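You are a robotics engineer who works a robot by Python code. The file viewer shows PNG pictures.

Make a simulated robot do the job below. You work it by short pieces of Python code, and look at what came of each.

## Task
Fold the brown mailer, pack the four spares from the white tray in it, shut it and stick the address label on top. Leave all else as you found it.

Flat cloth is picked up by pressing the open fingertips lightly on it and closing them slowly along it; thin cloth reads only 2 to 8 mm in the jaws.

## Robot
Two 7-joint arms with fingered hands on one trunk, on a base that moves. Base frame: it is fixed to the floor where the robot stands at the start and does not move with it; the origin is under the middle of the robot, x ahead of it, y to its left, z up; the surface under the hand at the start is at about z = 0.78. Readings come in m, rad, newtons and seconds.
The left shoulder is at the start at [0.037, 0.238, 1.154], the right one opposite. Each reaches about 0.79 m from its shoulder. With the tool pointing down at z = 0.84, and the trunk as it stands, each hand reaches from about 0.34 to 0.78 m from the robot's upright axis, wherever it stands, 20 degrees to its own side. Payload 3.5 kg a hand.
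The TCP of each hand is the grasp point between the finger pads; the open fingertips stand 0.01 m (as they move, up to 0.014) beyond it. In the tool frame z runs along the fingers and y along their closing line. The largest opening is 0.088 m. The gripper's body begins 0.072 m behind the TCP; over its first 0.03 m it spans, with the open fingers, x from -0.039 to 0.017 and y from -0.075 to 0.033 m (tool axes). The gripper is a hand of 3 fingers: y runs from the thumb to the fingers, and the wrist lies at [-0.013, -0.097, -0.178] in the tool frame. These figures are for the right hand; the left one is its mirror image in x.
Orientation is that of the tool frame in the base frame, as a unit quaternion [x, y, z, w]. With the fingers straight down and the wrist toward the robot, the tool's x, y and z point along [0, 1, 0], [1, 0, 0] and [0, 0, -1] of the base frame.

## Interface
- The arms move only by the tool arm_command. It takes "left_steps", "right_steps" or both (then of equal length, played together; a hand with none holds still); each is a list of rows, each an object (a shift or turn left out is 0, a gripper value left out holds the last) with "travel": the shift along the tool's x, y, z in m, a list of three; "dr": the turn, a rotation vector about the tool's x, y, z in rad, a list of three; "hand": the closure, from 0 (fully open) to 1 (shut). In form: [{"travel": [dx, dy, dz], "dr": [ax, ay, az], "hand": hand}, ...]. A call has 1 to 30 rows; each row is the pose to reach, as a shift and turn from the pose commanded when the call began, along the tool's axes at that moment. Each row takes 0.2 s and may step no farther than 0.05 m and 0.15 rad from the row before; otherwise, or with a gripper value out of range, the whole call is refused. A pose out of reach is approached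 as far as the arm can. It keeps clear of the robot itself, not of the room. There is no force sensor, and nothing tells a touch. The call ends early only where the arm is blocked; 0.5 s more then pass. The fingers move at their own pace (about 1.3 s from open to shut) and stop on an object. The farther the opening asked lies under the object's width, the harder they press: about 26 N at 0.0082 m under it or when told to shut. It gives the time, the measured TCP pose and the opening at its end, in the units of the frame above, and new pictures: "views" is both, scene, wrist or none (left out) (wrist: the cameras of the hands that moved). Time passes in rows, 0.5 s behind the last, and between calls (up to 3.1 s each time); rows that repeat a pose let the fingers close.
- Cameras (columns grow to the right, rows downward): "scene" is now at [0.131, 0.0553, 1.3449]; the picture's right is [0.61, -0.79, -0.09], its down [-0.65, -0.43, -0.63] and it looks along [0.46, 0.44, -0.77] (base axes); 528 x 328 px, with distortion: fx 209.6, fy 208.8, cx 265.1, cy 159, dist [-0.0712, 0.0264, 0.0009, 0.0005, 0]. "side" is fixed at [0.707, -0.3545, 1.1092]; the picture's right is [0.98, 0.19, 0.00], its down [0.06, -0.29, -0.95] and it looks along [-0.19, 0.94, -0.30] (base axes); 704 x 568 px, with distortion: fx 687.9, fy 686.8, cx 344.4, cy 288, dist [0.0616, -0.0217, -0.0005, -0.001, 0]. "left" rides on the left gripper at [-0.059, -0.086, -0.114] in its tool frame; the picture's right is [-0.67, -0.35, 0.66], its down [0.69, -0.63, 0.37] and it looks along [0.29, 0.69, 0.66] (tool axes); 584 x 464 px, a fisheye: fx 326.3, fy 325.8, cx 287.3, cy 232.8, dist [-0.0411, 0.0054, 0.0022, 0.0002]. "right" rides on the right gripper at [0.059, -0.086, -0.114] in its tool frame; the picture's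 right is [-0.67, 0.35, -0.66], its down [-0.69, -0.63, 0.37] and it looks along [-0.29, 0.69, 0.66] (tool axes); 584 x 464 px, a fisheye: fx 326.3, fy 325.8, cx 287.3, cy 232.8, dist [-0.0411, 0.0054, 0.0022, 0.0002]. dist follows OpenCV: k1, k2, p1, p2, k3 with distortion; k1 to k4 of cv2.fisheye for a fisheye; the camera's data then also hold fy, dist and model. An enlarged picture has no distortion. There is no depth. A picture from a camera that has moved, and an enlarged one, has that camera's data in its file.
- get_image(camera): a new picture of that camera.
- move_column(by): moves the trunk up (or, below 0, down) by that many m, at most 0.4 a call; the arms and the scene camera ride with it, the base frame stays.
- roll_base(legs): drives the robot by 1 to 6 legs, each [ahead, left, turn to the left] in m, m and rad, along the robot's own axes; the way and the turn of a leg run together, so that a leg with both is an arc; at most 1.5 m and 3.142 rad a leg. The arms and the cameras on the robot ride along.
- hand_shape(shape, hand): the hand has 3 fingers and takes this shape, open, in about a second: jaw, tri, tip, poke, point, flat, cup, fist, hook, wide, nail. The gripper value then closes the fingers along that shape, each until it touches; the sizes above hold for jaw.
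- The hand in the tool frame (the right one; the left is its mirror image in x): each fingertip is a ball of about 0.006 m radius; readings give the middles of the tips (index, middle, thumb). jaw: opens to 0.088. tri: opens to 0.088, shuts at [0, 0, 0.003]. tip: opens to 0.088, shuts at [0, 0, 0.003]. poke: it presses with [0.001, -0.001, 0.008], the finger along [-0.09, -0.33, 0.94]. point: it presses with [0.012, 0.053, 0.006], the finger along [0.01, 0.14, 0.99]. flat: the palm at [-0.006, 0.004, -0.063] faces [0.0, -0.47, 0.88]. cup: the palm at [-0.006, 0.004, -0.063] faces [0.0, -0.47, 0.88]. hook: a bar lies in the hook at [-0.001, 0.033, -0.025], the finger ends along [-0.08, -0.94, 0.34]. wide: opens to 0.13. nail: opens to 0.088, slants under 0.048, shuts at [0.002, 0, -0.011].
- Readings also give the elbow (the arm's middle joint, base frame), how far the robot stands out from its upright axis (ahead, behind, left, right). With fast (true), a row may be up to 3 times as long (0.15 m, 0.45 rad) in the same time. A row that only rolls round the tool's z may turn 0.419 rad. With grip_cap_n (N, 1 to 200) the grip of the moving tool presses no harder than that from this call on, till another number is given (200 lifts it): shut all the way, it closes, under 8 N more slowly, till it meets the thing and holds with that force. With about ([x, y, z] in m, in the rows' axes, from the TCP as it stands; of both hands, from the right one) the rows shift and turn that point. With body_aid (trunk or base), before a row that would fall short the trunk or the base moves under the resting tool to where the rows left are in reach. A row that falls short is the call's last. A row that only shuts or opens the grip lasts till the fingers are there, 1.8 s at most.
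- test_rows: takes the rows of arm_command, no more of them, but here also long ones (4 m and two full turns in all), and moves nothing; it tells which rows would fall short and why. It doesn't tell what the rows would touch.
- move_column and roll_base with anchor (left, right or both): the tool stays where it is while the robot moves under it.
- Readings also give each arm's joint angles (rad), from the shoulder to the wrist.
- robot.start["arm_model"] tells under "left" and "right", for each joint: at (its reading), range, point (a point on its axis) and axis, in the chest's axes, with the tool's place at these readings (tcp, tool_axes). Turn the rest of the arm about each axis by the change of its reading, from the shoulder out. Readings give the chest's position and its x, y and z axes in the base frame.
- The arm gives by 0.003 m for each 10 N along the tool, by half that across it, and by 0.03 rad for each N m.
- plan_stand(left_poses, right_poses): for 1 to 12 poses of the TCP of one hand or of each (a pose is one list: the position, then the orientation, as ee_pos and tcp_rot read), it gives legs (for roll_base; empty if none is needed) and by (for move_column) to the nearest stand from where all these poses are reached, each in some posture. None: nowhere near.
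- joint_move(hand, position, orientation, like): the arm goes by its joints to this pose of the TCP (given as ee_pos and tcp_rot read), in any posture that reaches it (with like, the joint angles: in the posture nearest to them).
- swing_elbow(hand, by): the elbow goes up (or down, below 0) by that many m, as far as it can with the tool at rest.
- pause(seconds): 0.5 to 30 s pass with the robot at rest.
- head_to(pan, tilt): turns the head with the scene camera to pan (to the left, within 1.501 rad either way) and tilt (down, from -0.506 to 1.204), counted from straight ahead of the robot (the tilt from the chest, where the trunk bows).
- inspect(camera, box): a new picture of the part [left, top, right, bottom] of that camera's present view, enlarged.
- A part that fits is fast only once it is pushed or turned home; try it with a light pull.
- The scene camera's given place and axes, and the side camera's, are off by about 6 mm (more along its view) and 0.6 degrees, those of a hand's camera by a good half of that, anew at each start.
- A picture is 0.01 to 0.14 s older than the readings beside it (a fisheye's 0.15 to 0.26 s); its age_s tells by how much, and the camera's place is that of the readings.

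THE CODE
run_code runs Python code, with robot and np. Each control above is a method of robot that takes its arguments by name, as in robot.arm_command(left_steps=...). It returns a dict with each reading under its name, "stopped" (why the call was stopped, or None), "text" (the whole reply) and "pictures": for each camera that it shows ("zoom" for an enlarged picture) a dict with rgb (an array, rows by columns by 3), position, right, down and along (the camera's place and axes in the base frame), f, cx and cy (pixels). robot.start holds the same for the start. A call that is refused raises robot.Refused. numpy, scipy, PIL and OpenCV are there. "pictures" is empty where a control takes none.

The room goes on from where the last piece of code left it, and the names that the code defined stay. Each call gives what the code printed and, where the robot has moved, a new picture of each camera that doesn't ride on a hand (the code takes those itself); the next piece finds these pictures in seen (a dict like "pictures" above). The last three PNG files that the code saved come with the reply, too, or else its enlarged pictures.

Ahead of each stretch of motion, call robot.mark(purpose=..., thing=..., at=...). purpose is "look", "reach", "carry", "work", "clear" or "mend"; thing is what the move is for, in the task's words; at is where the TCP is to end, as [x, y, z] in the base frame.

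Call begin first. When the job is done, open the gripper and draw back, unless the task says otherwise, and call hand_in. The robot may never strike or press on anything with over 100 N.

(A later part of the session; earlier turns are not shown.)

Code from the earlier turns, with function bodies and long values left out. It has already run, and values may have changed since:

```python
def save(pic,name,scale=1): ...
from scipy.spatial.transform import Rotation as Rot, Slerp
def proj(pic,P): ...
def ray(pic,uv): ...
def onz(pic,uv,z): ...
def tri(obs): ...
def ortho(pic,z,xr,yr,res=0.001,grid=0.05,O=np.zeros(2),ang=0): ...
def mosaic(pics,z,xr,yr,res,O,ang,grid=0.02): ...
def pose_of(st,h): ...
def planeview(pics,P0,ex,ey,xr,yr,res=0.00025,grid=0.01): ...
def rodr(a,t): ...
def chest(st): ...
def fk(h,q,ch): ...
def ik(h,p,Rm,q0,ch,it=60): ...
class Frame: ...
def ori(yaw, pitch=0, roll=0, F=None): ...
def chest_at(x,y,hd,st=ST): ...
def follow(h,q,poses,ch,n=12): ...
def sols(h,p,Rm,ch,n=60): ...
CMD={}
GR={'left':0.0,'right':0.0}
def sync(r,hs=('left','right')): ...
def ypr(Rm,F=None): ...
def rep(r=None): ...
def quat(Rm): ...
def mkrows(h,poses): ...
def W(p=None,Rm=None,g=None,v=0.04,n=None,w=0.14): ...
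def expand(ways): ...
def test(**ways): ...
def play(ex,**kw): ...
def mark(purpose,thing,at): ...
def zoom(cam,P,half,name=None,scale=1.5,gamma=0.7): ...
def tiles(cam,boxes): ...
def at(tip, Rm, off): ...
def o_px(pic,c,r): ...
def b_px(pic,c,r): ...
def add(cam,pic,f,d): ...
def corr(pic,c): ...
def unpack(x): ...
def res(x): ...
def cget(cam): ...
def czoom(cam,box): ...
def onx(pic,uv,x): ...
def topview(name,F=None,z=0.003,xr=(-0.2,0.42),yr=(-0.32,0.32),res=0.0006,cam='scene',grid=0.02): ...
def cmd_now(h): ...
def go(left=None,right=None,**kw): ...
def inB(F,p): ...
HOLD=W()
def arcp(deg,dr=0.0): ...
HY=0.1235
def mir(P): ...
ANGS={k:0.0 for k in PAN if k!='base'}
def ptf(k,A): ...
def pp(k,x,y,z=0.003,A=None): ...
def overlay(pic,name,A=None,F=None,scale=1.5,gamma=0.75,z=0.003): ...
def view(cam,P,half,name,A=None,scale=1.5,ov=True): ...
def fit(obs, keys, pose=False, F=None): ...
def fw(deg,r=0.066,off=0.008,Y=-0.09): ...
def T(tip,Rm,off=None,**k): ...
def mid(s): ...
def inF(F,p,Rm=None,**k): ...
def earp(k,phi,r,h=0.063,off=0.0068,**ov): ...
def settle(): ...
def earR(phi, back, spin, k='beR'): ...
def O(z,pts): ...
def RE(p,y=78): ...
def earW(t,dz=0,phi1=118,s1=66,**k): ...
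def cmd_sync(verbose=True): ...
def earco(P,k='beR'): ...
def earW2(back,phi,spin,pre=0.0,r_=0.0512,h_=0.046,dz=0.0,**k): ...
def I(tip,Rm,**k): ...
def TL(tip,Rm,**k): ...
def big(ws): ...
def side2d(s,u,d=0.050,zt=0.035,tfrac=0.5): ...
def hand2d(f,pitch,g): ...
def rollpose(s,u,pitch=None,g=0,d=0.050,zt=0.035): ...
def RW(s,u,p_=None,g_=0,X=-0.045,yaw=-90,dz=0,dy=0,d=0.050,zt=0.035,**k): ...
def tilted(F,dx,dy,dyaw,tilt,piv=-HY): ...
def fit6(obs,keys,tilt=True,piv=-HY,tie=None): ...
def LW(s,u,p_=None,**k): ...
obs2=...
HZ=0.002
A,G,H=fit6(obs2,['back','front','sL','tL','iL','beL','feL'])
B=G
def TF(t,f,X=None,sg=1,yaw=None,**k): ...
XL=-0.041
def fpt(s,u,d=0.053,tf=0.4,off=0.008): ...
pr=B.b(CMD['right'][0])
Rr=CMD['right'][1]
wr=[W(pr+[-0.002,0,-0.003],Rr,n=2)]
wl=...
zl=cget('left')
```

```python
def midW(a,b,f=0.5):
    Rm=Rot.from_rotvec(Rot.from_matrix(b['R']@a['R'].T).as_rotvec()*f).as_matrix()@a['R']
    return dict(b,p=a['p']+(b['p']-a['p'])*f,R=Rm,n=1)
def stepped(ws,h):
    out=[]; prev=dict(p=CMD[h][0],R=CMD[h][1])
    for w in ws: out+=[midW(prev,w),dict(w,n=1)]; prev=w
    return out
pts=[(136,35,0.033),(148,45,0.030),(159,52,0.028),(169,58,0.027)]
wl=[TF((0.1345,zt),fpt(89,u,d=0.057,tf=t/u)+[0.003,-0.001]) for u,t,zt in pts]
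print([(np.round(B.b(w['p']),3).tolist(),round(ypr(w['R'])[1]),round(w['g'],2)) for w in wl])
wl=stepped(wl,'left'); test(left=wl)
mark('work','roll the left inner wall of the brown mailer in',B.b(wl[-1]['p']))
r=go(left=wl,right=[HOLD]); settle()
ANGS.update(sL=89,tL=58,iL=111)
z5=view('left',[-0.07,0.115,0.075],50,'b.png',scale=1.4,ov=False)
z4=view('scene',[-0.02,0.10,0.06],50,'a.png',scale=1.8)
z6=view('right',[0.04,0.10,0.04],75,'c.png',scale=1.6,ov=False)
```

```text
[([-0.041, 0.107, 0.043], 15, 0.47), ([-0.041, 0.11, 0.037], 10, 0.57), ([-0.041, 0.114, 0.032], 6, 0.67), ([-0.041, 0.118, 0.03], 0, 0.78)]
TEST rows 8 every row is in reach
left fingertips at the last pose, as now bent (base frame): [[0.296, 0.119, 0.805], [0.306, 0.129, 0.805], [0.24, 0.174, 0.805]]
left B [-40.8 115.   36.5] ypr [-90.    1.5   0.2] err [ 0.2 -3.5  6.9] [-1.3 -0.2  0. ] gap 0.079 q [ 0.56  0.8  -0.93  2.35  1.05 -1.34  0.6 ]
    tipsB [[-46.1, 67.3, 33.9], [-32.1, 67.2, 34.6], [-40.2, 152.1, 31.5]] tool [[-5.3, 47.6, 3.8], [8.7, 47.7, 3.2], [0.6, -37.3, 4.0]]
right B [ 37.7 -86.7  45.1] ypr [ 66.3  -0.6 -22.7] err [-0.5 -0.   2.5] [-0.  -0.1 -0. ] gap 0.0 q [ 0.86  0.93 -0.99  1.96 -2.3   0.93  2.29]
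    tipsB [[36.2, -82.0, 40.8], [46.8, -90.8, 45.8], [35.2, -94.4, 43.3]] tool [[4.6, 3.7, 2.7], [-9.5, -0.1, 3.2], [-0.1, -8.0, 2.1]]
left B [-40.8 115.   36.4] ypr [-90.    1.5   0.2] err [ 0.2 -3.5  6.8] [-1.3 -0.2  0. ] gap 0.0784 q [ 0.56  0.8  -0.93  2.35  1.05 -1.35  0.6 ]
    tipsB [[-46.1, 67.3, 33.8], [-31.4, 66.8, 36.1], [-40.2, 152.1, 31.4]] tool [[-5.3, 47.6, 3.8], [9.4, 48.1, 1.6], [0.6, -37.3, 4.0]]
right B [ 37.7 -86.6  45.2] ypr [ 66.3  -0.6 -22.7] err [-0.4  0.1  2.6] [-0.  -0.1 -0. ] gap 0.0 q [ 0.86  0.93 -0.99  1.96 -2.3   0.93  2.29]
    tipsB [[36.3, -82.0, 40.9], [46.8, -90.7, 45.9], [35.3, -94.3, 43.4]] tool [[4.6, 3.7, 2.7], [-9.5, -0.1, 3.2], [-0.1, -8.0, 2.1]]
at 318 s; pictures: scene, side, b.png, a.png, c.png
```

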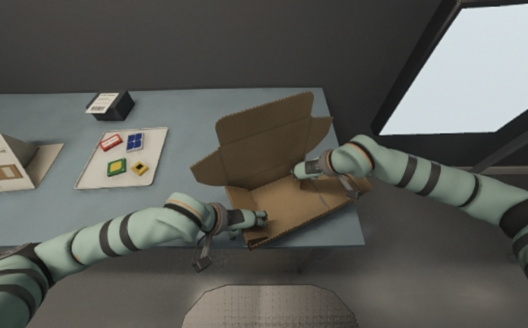

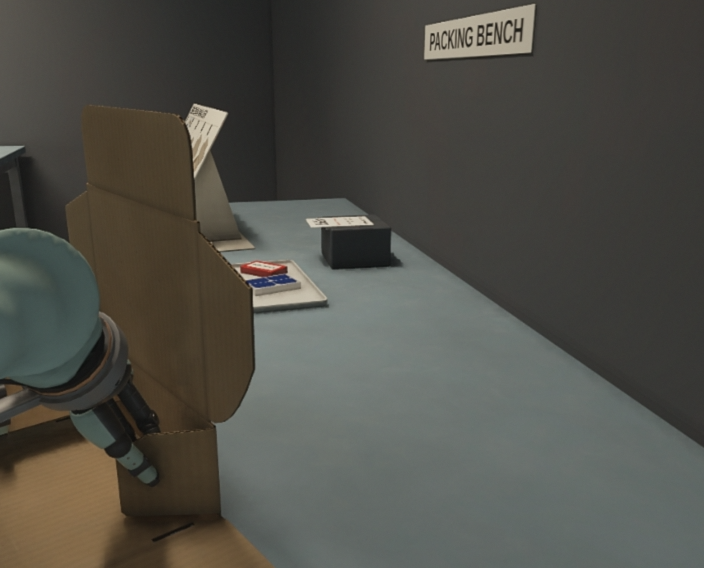

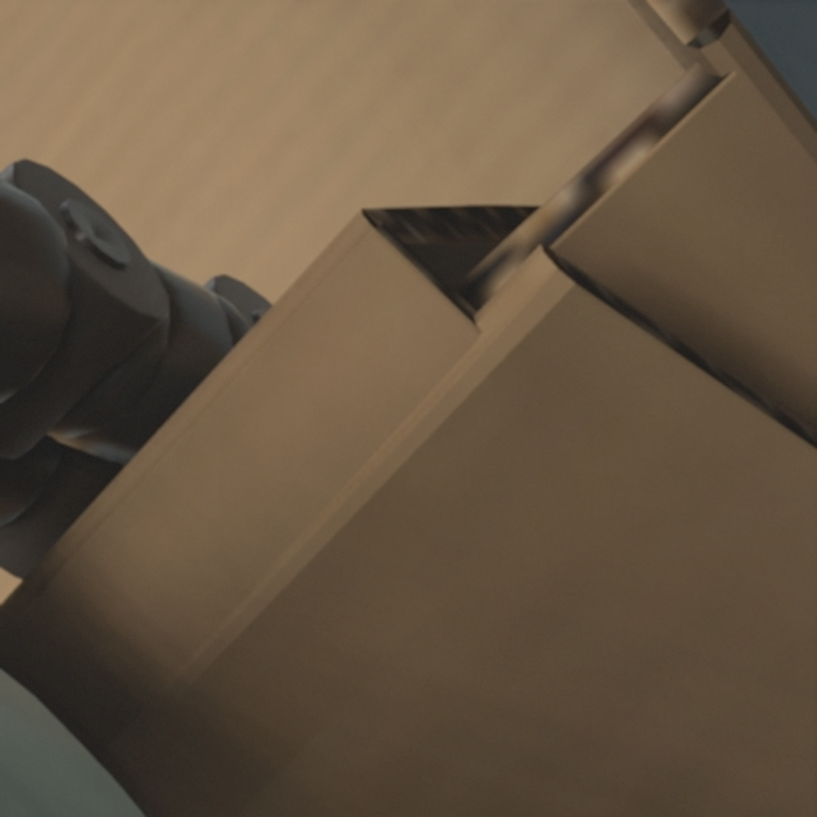

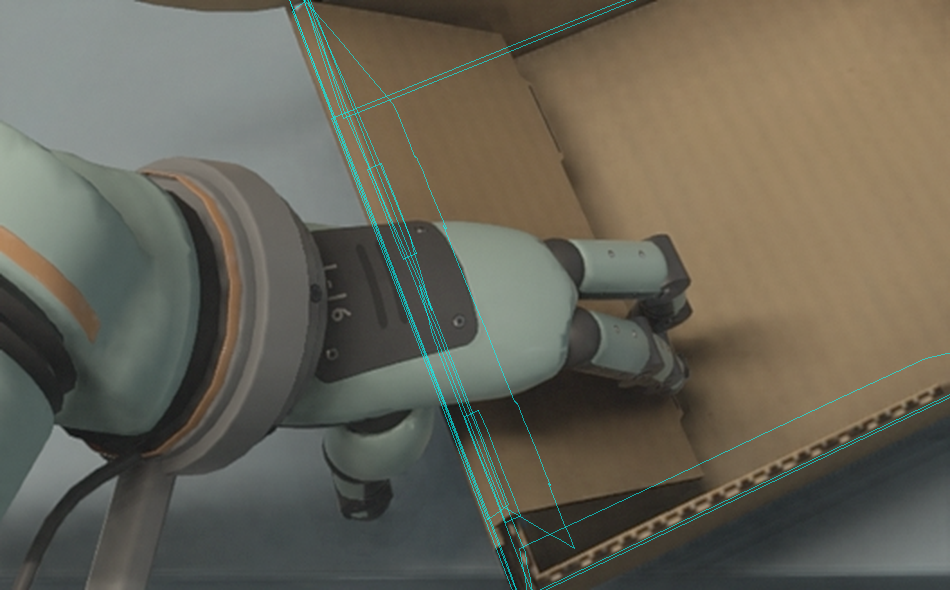

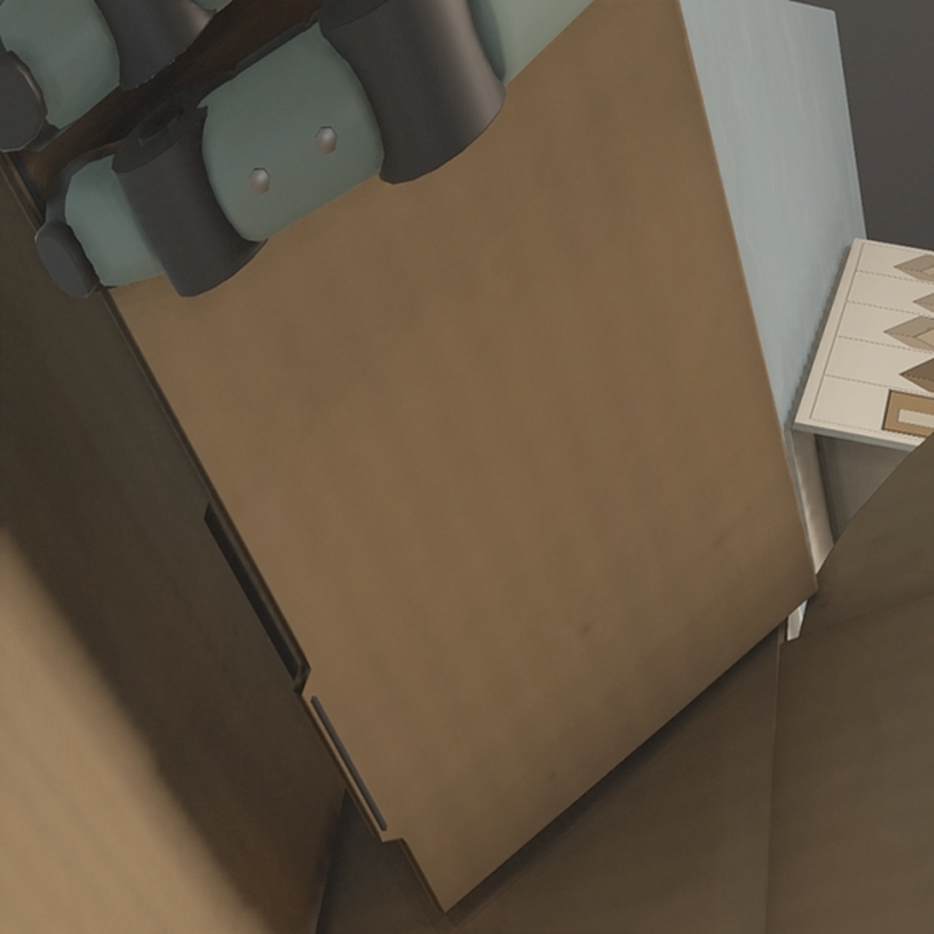

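```python
z4=view('scene',[0.076,0.118,0.078],14,'a.png',scale=1.6,ov=False)
z6=view('right',[0.076,0.115,0.075],22,'c.png',scale=1.6,ov=False)
z5=view('left',[0.076,0.12,0.075],35,'b.png',scale=1.4,ov=False)
zr=cget('right'); zr['scale']=1.5
z1=cget('side'); z1['scale']=1
A,G,H=fit6(O(z1,[(66,207,'dL',0.2803,0.1804),(253,289,'dR',0.2803,-0.1804),(254,371,'dR',0.2244,-0.1804),(86,181,'lid',0.309,0.1125),(152,538,'base',0.026,-0.1144),(192,522,'base',0.058,-0.1144),(216,424,'back',0.157,-0.12)]),['back','lid'],tilt=False)
```

```text
pose [-2.9  0.   0.6 -0. ] {'back': 88.7, 'lid': 1.2} res [0, -1, -1, -1, 1, -2, 0, 5, 0, 1, 0, 0, 0, 2]
at 322 s; pictures: a.png, c.png, b.png
```

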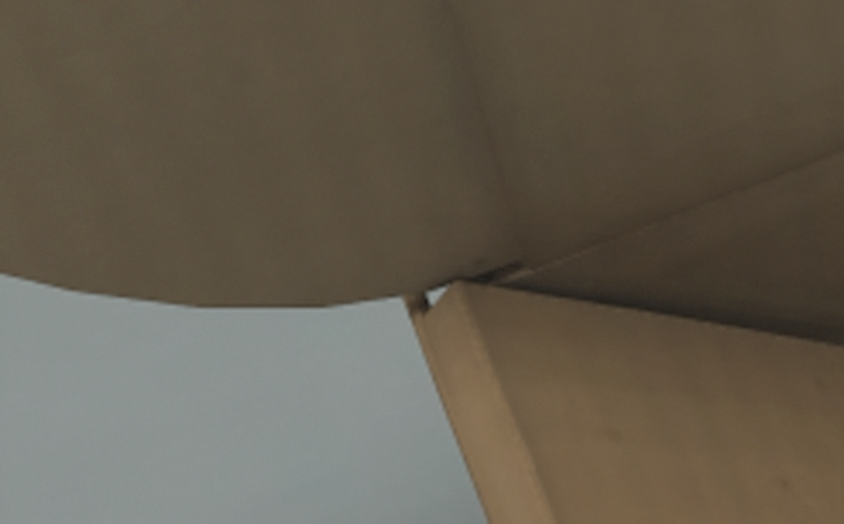

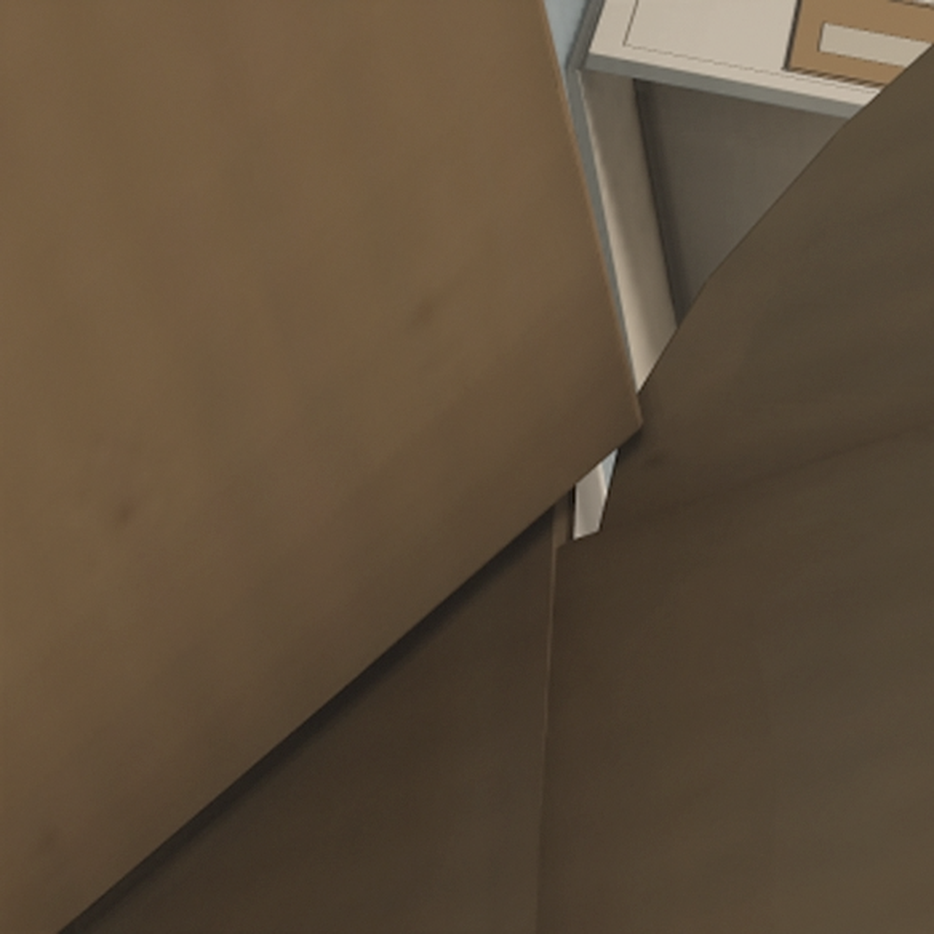

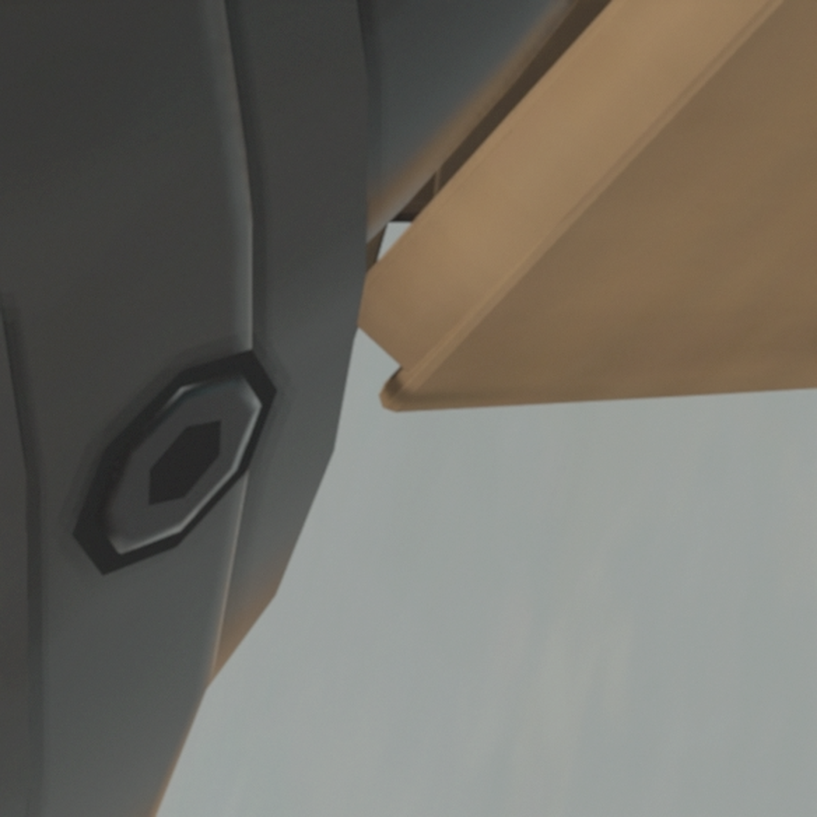

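```python
HZ=0.0015
wl=[TF((0.143,0.034),(0.066,0.050),n=2),TF((0.139,0.037),(0.060,0.066),n=1),TF((0.137,0.038),(0.061,0.071),n=2),TF((0.134,0.038),(0.068,0.069),n=1),TF((0.134,0.038),(0.068,0.069),n=1)]
wl[0]['g']=GR['left']; wl[0]['p']=B.w([XL,0.112,0.043]); wl[0]['R']=ori(-90,10)
wl[2]['g']=wl[1]['g']=0.17
print([(np.round(B.b(w['p']),3).tolist(),round(ypr(w['R'])[1]),round(w['g'],2)) for w in wl])
mark('mend','left inner wall of the brown mailer: ease it and hold the side',B.b(wl[-1]['p']))
r=go(left=wl,right=[HOLD]); settle()
ANGS.update(sL=89,tL=30,iL=86,front=78,back=89)
z5=view('left',[-0.07,0.115,0.075],50,'b.png',scale=1.3,ov=False)
z3=view('scene',[0.0,0.0,0.04],85,'a.png',scale=2)
zr=cget('right'); zr['scale']=1.5; overlay(zr,'c.png')
```

```text
[([-0.041, 0.112, 0.043], 10, np.float64(0.78)), ([-0.041, 0.1, 0.054], 20, 0.17), ([-0.041, 0.1, 0.057], 24, 0.17), ([-0.041, 0.102, 0.056], 25, 0.31), ([-0.041, 0.102, 0.056], 25, 0.31)]
left B [-41.3 102.   56.3] ypr [-89.9  25.1   0.2] err [-0.3 -0.1  0.5] [ 0.1 -0.2  0.1] gap 0.0734 q [ 0.32  0.87 -0.82  2.35  0.84 -0.72  0.23]
    tipsB [[-46.2, 63.6, 69.9], [-33.0, 61.9, 70.7], [-42.8, 135.5, 37.2]] tool [[-5.0, 40.5, 3.9], [8.2, 42.4, 3.9], [-1.5, -38.5, 3.1]]
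right B [ 37.8 -85.3  45.7] ypr [ 66.3  -0.7 -22.8] err [-0.4  1.4  3.1] [-0.2 -0.2 -0. ] gap 0.0 q [ 0.86  0.93 -0.99  1.96 -2.3   0.93  2.29]
    tipsB [[35.7, -82.1, 40.3], [46.9, -89.4, 46.4], [35.3, -93.0, 43.9]] tool [[5.0, 2.1, 3.7], [-9.5, -0.1, 3.2], [-0.1, -8.0, 2.1]]
left B [-41.2 101.6  56.6] ypr [-89.9  25.1   0.2] err [-0.2 -0.5  0.8] [ 0.1 -0.2  0.1] gap 0.0694 q [ 0.31  0.87 -0.82  2.36  0.84 -0.72  0.23]
    tipsB [[-46.1, 64.8, 69.6], [-31.7, 63.7, 69.4], [-40.5, 134.9, 39.1]] tool [[-4.9, 38.8, 3.8], [9.5, 39.7, 4.5], [0.7, -37.6, 1.7]]
right B [ 37.8 -85.3  45.7] ypr [ 66.3  -0.7 -22.8] err [-0.4  1.4  3.1] [-0.2 -0.2 -0. ] gap 0.0 q [ 0.86  0.93 -0.99  1.96 -2.3   0.93  2.3 ]
    tipsB [[35.7, -82.1, 40.3], [46.9, -89.4, 46.4], [35.3, -93.0, 43.9]] tool [[5.0, 2.1, 3.7], [-9.5, -0.1, 3.2], [-0.1, -8.0, 2.1]]
at 325 s; pictures: scene, side, b.png, a.png, c.png
```

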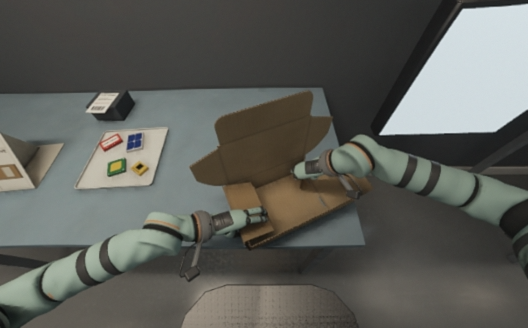

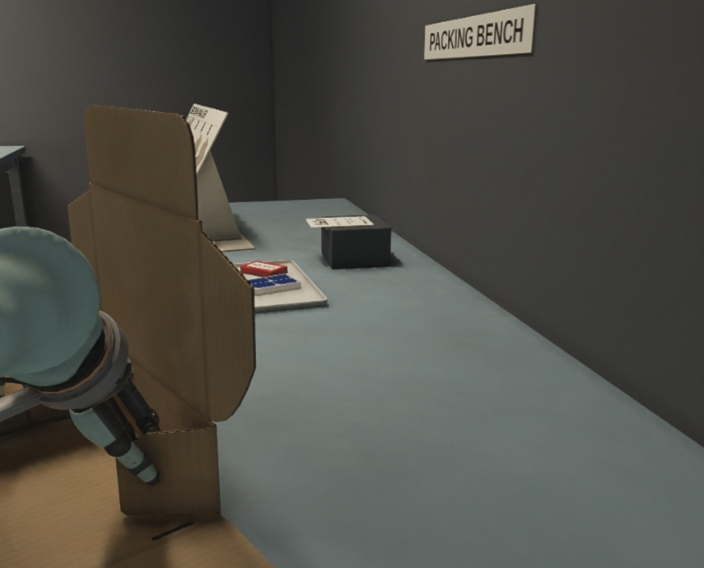

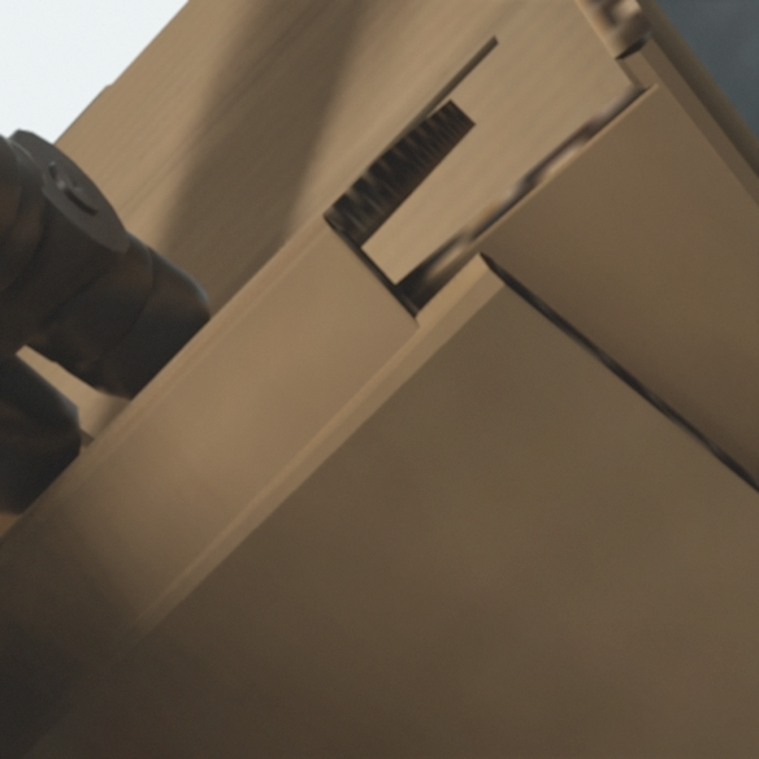

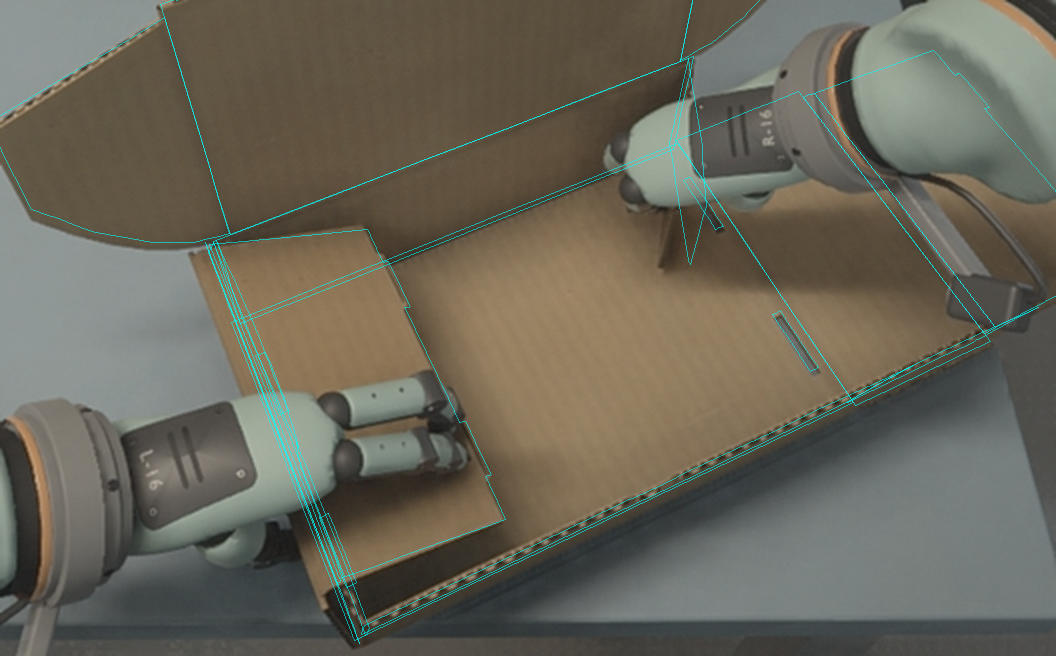

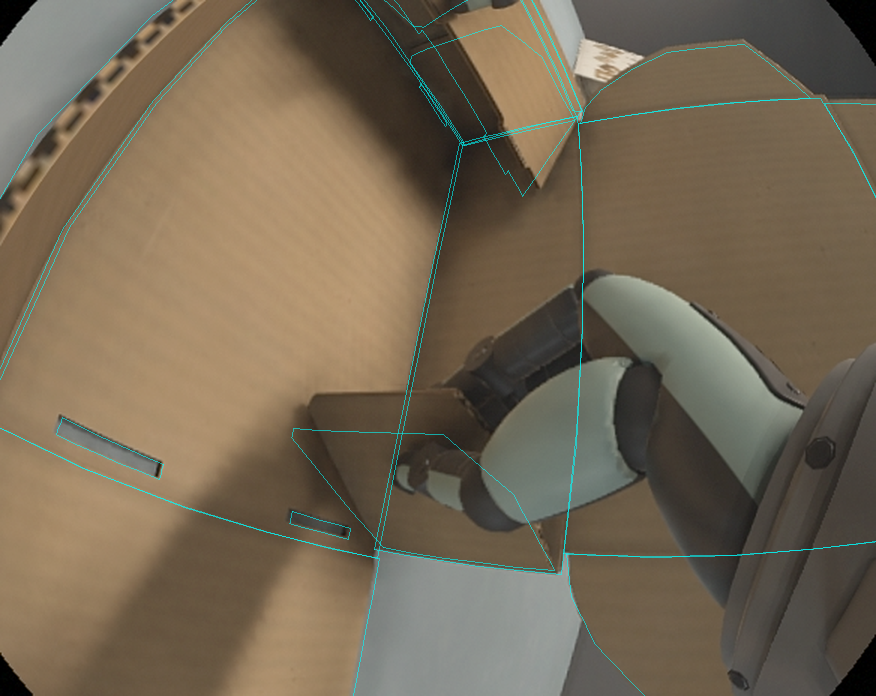

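```python
MJ=np.array([-0.009,0.006,0.003])
def M(tip,Rm,**k): return T(tip,Rm,off=MJ,**k)
w1=[earW2(b,ph,66,r_=0.048,h_=0.042,n=1) for b,ph in ((88,120),(86,112),(84,103),(82,95))]
pe=B.b(w1[-1]['p']); Re_=w1[-1]['R']; print(np.round(pe,4),np.round(ypr(Re_),1))
w1+=[W(pe,Re_,g=0.7,n=1),W(pe+[-0.008,0,0.03],Re_,g=0.7,v=0.02),W(pe+[-0.03,0.01,0.06],ori(75,3,-20),g=0.7)]
Rp=ori(60,10,-22)
w1+=[M([-0.07,-0.02,0.115],ori(62,8,-22),g=1.0),M([-0.112,0.02,0.095],Rp),M([-0.110,0.025,0.062],Rp,v=0.02)]
w2=[M([-0.098,0.025,0.062],Rp,v=0.008),M([-0.0855,0.025,0.062],Rp,v=0.005)]
test(left=[HOLD],right=w1+w2)
```

```text
[ 0.037  -0.1128  0.0516] [ 85.2  -0.7 -16. ]
TEST rows 24 right hand would fall short: row 16, 17, 18, 19, 20, 21, 22, 23, 24 (row 16: joint 4 at its end (1 is at the shoulder); short by 0.028 m and 0.017 rad; another posture of the arm reaches the last pose; with body_aid the robot looks for a place from which the rows are in reach)
left fingertips at the last pose, as now bent (base frame): [[0.304, 0.111, 0.848], [0.314, 0.121, 0.848], [0.255, 0.161, 0.816]]
right fingertips at the last pose, as now bent (base frame): [[0.298, 0.048, 0.835], [0.311, 0.05, 0.84], [0.305, 0.04, 0.836]]
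at 325 s; pictures: scene, side
```

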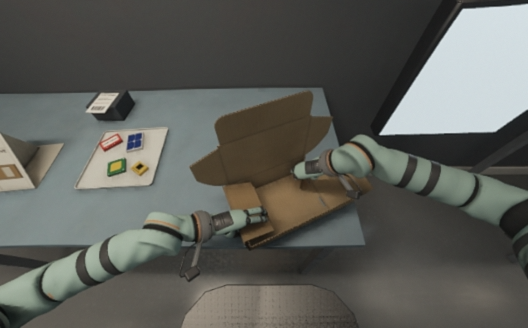

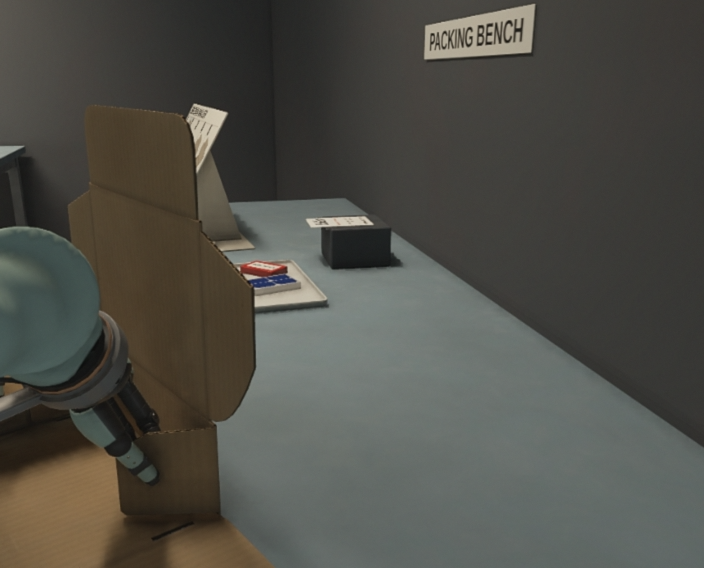

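```python
base_w1=w1[:7]
for y_,p_,r_ in ((85,20,-8),(80,25,-10),(90,15,-10),(75,30,-5)):
    Rp=ori(y_,p_,r_)
    w1=base_w1[:6]+[W(pe+[-0.03,0.01,0.06],ori(84,8,-12),g=0.7),M([-0.07,-0.03,0.108],ori(y_,p_,r_),g=1.0),M([-0.112,0.012,0.092],Rp),M([-0.110,0.022,0.062],Rp,v=0.02)]
    w2=[M([-0.098,0.022,0.062],Rp,v=0.008),M([-0.0855,0.022,0.062],Rp,v=0.005)]
    print(y_,p_,r_); test(right=w1+w2)
```

```text
85 20 -8
TEST rows 24 every row is in reach
right fingertips at the last pose, as now bent (base frame): [[0.303, 0.041, 0.837], [0.315, 0.05, 0.839], [0.314, 0.038, 0.836]]
80 25 -10
TEST rows 24 every row is in reach
right fingertips at the last pose, as now bent (base frame): [[0.302, 0.042, 0.837], [0.315, 0.05, 0.838], [0.313, 0.038, 0.834]]
90 15 -10
TEST rows 24 every row is in reach
right fingertips at the last pose, as now bent (base frame): [[0.305, 0.041, 0.837], [0.316, 0.051, 0.839], [0.315, 0.038, 0.837]]
75 30 -5
TEST rows 24 every row is in reach
right fingertips at the last pose, as now bent (base frame): [[0.301, 0.043, 0.837], [0.315, 0.05, 0.838], [0.311, 0.038, 0.834]]
at 325 s; pictures: scene, side
```

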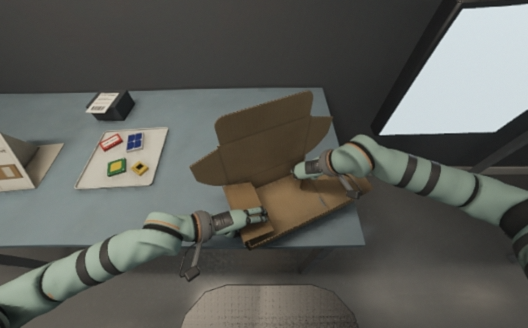

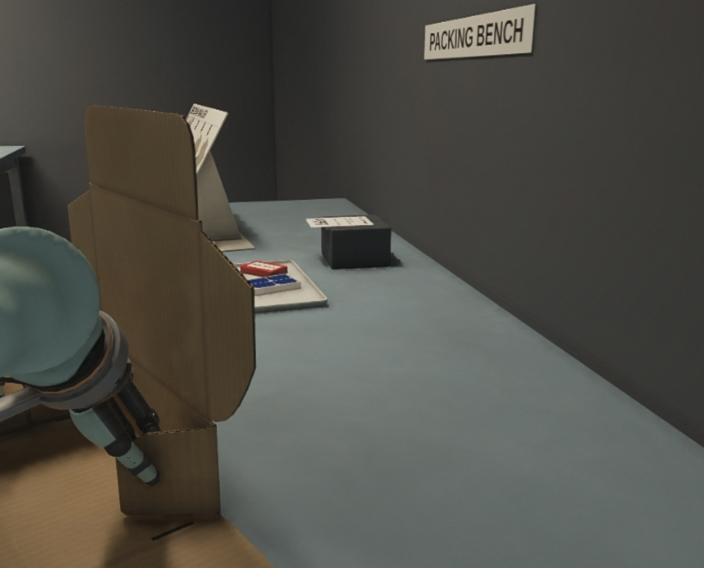

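```python
Rp=ori(85,20,-10)
w1=base_w1[:6]+[W(pe+[-0.03,0.01,0.06],ori(84,8,-12),g=0.7),M([-0.07,-0.03,0.108],Rp,g=1.0),M([-0.112,0.012,0.092],Rp),M([-0.110,0.022,0.062],Rp,v=0.02)]
mark('mend','front wall of the brown mailer: set it upright',B.b(w1[-1]['p']))
r=go(left=[HOLD],right=w1)
ANGS.update(sL=86,tL=30,iL=82,front=78,back=80,beR=90)
z3=view('scene',[0.0,0.0,0.04],85,'a.png',scale=2)
z1=view('side',[0.03,-0.03,0.08],250,'b.png',scale=1.5)
zl=cget('left'); zl['scale']=1.5; overlay(zl,'c.png')
```

```text
left B [-41.1 101.7  56.1] ypr [-89.9  25.1   0.2] err [-0.1 -0.4  0.3] [ 0.1 -0.2  0.1] gap 0.0623 q [ 0.31  0.88 -0.82  2.35  0.84 -0.72  0.22]
    tipsB [[-45.8, 67.2, 67.9], [-31.5, 66.5, 68.4], [-41.5, 134.4, 38.0]] tool [[-4.7, 36.2, 3.9], [9.6, 37.1, 3.8], [-0.3, -37.3, 2.5]]
right B [-119.6   17.3   60.2] ypr [ 85.1  19.7 -10. ] err [-0.   1.1 -1. ] [-0.3  0.   0.1] gap 0.0 q [ 0.62  1.05 -0.96  2.25 -1.68  0.88  1.78]
    tipsB [[-124.0, 17.5, 56.8], [-108.4, 16.6, 59.5], [-117.0, 18.6, 61.0]] tool [[5.0, -1.0, 2.4], [-10.9, -0.6, 2.6], [-2.5, 1.6, 0.2]]
at 332 s; pictures: scene, side, a.png, b.png, c.png
```

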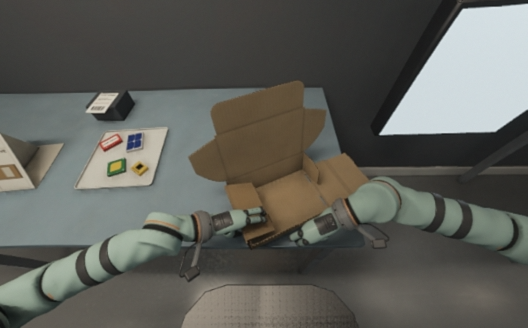

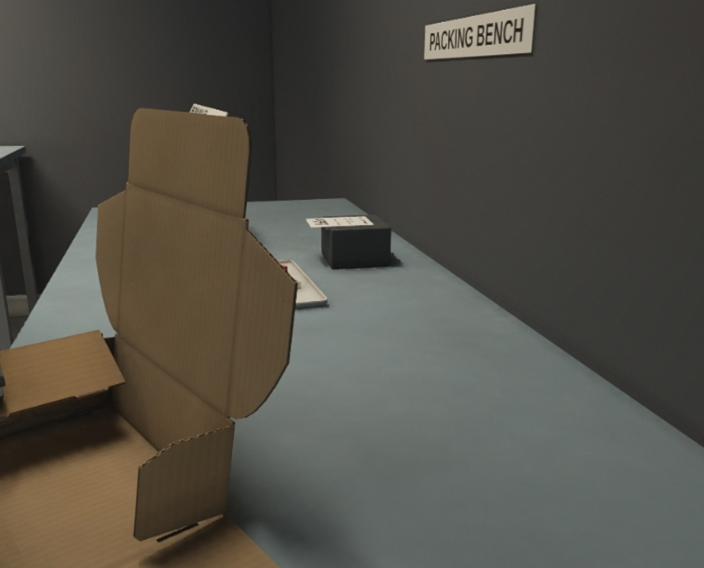

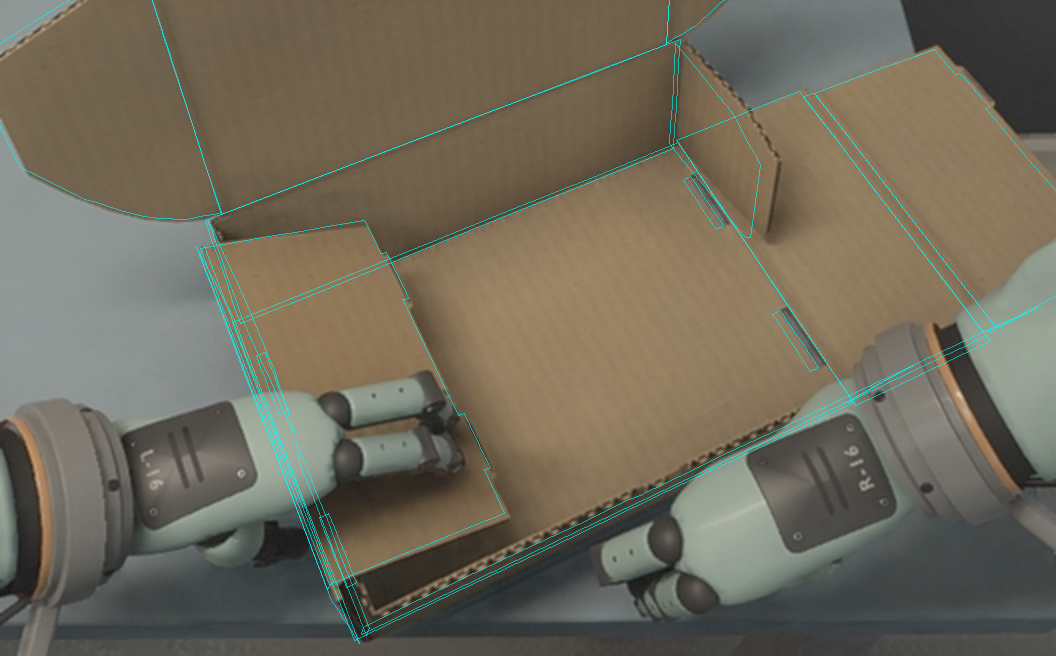

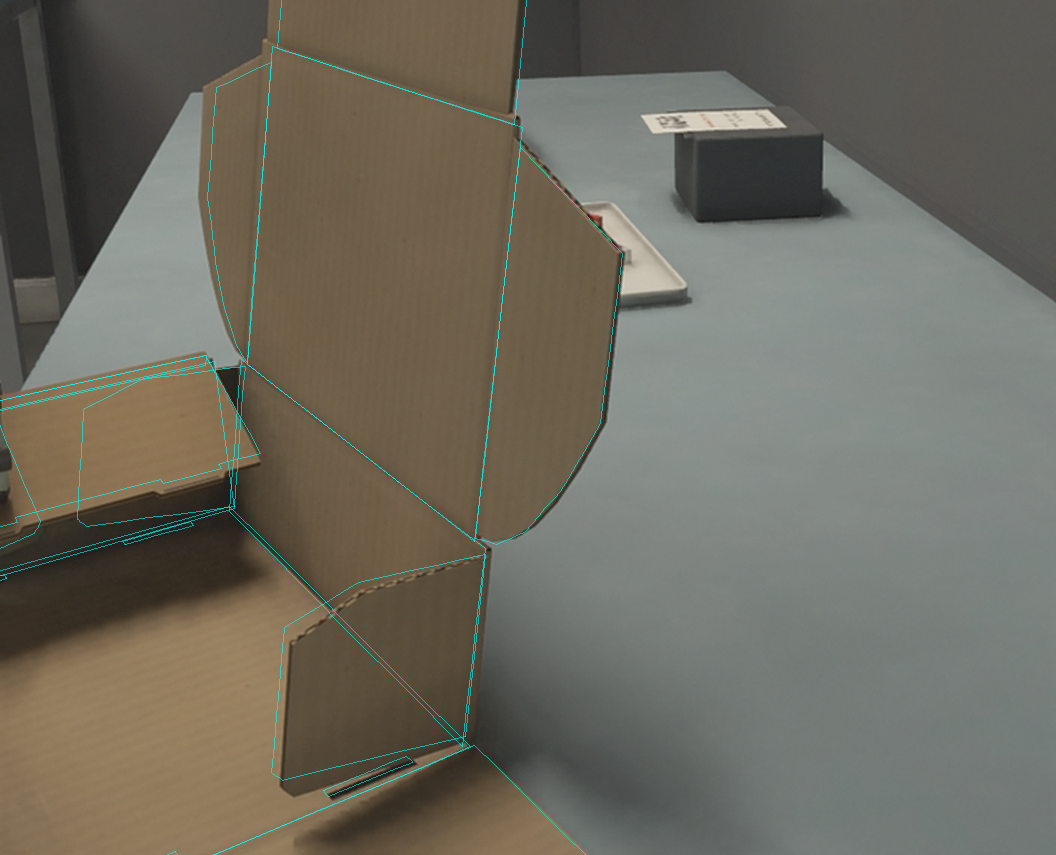

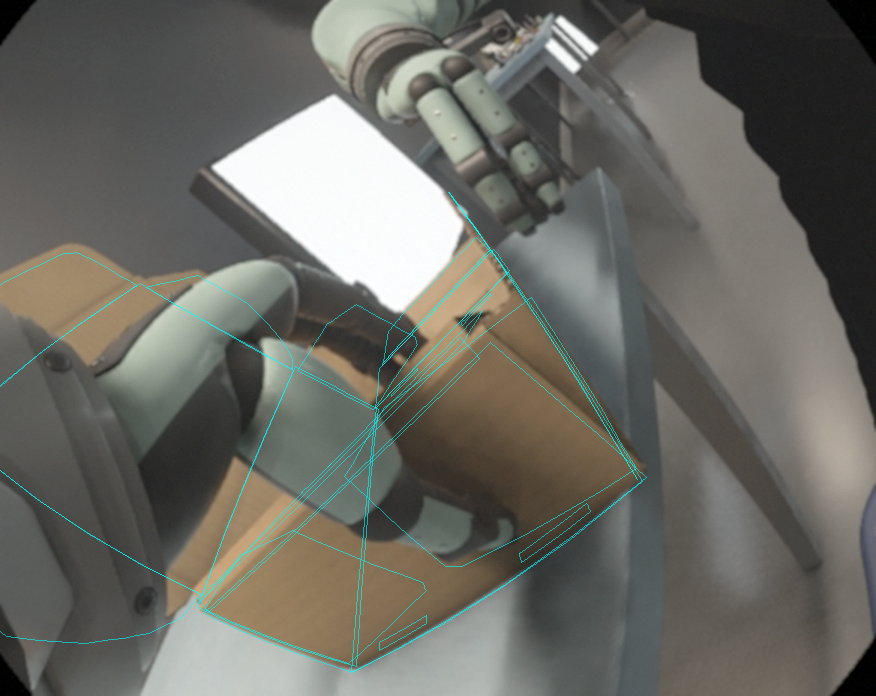

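```python
MJ=np.array([-0.0105,0.0,0.003])
w2=[M([-0.099,0.017,0.061],Rp,v=0.008),M([-0.086,0.017,0.061],Rp,v=0.005)]
mark('mend','front wall of the brown mailer: set it upright',B.b(w2[-1]['p']))
r=go(left=[HOLD],right=w2)
ANGS.update(front=90)
z3=view('scene',[0.0,0.0,0.04],85,'a.png',scale=2)
z5=view('left',[-0.07,0.115,0.075],50,'b.png',scale=1.3,ov=False)
zl=cget('left'); zl['scale']=1.5; overlay(zl,'c.png')
```

```text
left B [-41.3 101.5  56.4] ypr [-89.9  25.1   0.2] err [-0.3 -0.5  0.6] [ 0.1 -0.2  0.1] gap 0.0616 q [ 0.31  0.88 -0.82  2.36  0.84 -0.72  0.22]
    tipsB [[-45.9, 67.8, 68.6], [-31.8, 67.1, 67.5], [-41.6, 134.3, 38.3]] tool [[-4.7, 35.7, 3.2], [9.4, 35.9, 4.6], [-0.3, -37.3, 2.5]]
right B [-96.7  17.   60.2] ypr [ 85.1  19.7 -10. ] err [ 0.2  0.1 -1.8] [-0.3  0.   0.1] gap 0.0 q [ 0.67  1.   -0.96  2.18 -1.66  0.91  1.76]
    tipsB [[-101.7, 14.9, 56.6], [-87.0, 16.7, 60.1], [-95.9, 18.8, 60.6]] tool [[5.3, -3.3, 1.7], [-9.5, -0.1, 1.9], [-0.7, 1.9, 0.4]]
at 333 s; pictures: scene, side, a.png, b.png, c.png
```

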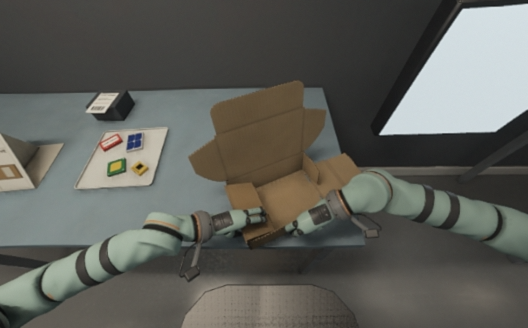

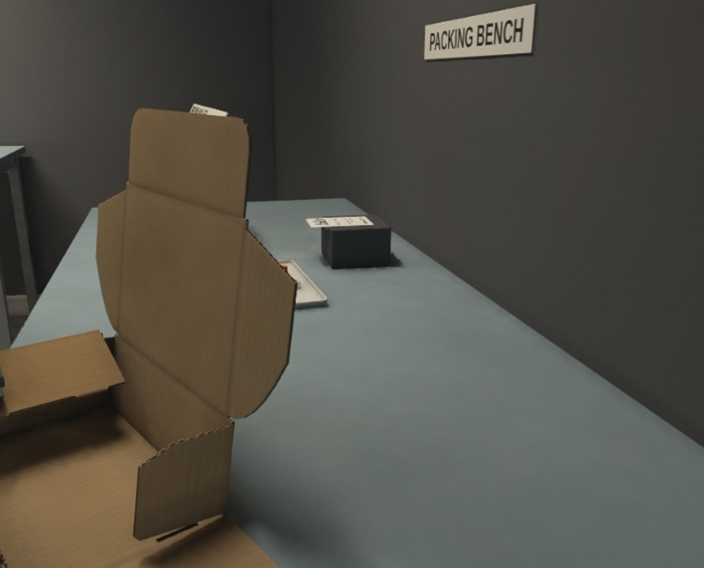

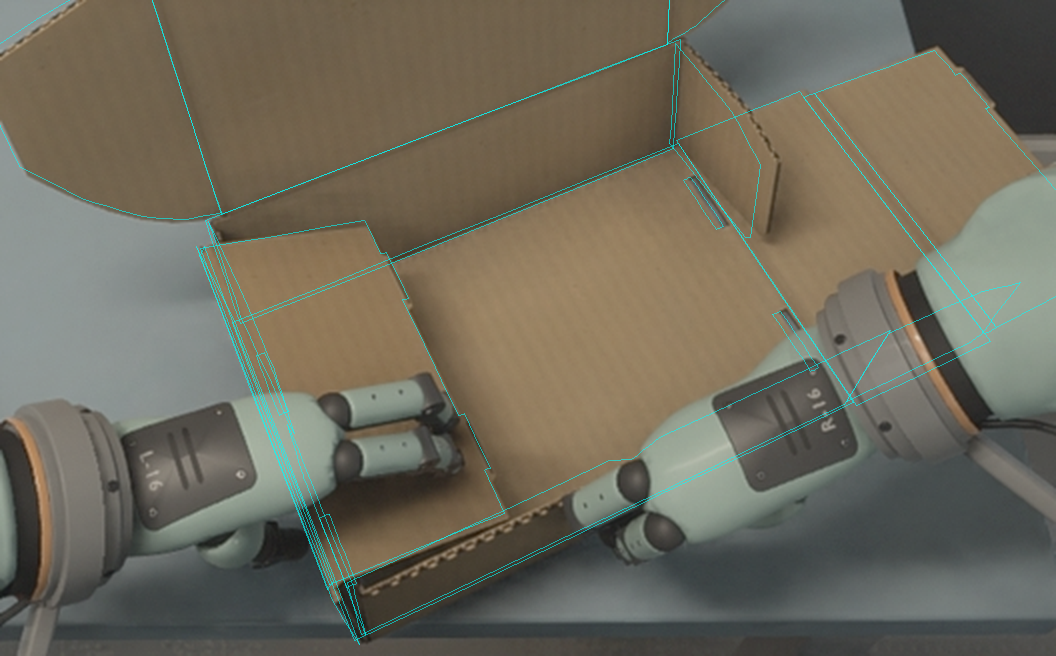

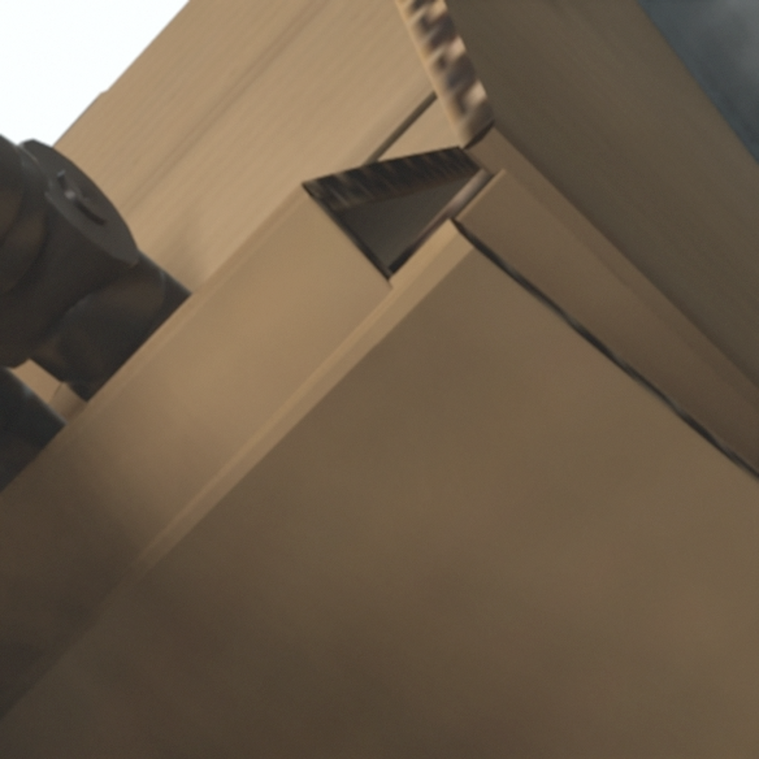

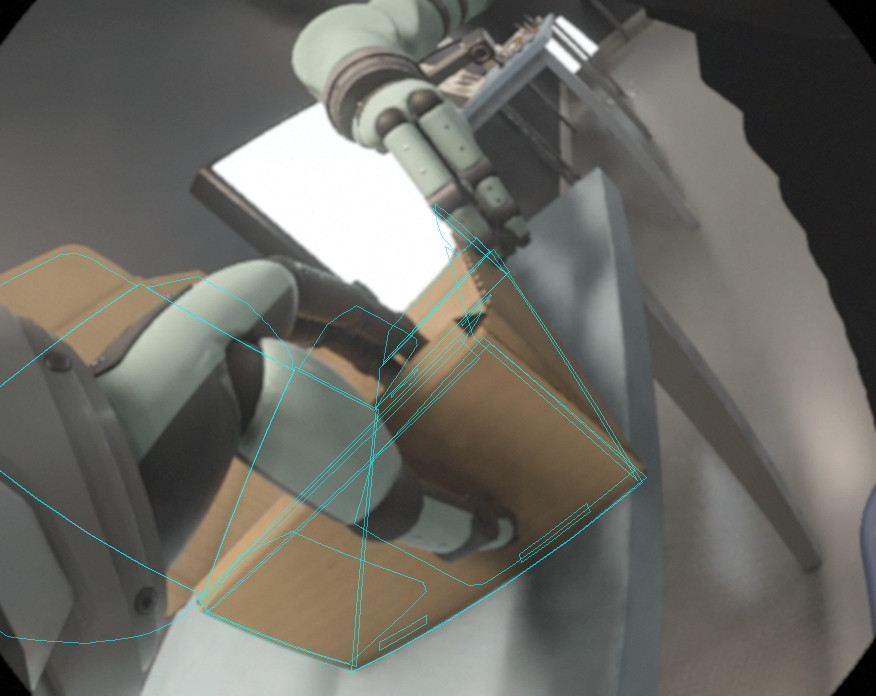

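```python
w2=[M([-0.083,0.017,0.061],Rp,n=1),M([-0.0805,0.017,0.061],Rp,n=1),M([-0.0805,0.017,0.061],Rp,n=2)]
mark('mend','front wall of the brown mailer: set it upright',B.b(w2[-1]['p']))
r=go(left=[HOLD],right=w2)
z5=view('left',[-0.07,0.115,0.075],50,'a.png',scale=1.0,ov=False)
w3=[M([-0.084,0.017,0.061],Rp,n=2),M([-0.090,0.017,0.062],Rp,n=2),M([-0.100,0.012,0.075],Rp,n=1),M([-0.098,-0.01,0.105],Rp,n=2)]
mark('reach','right back ear of the brown mailer, to hold the back wall upright',B.b(w3[-1]['p']))
r=go(left=[HOLD],right=w3)
z5=view('left',[-0.07,0.115,0.075],50,'b.png',scale=1.0,ov=False)
z3=view('scene',[0.0,0.0,0.04],85,'c.png',scale=2)
```

```text
left B [-41.3 101.7  56.3] ypr [-89.9  25.1   0.2] err [-0.3 -0.4  0.5] [ 0.1 -0.2  0.1] gap 0.0614 q [ 0.31  0.88 -0.82  2.36  0.84 -0.72  0.22]
    tipsB [[-45.3, 68.0, 69.4], [-32.0, 66.2, 69.0], [-41.6, 134.4, 38.2]] tool [[-4.1, 36.0, 2.4], [9.2, 37.5, 3.5], [-0.3, -37.3, 2.5]]
right B [-91.9  18.4  61.9] ypr [ 85.1  19.7 -10. ] err [-0.5  1.5 -0.1] [-0.3  0.   0.1] gap 0.0 q [ 0.68  0.99 -0.96  2.16 -1.66  0.91  1.76]
    tipsB [[-96.8, 16.3, 58.3], [-82.2, 18.1, 61.8], [-91.1, 20.3, 62.3]] tool [[5.3, -3.3, 1.7], [-9.5, -0.1, 1.9], [-0.7, 1.9, 0.4]]
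left B [-41.2 101.5  56.4] ypr [-89.9  25.1   0.2] err [-0.2 -0.6  0.6] [ 0.1 -0.2  0.1] gap 0.0627 q [ 0.31  0.87 -0.82  2.35  0.84 -0.71  0.22]
    tipsB [[-45.9, 65.7, 68.6], [-32.0, 66.0, 69.1], [-41.5, 134.2, 38.3]] tool [[-4.7, 37.5, 4.1], [9.2, 37.5, 3.5], [-0.3, -37.3, 2.5]]
right B [-108.4   -9.2  108. ] ypr [ 85.1  19.7 -10. ] err [0.4 0.8 2. ] [-0.3  0.   0.1] gap 0.0 q [ 0.68  1.14 -0.86  2.26 -1.53  0.95  1.74]
    tipsB [[-113.4, -11.4, 104.4], [-98.8, -9.5, 107.9], [-107.6, -7.4, 108.4]] tool [[5.3, -3.3, 1.7], [-9.5, -0.1, 1.9], [-0.7, 1.9, 0.4]]
at 336 s; pictures: scene, side, a.png, b.png, c.png
```

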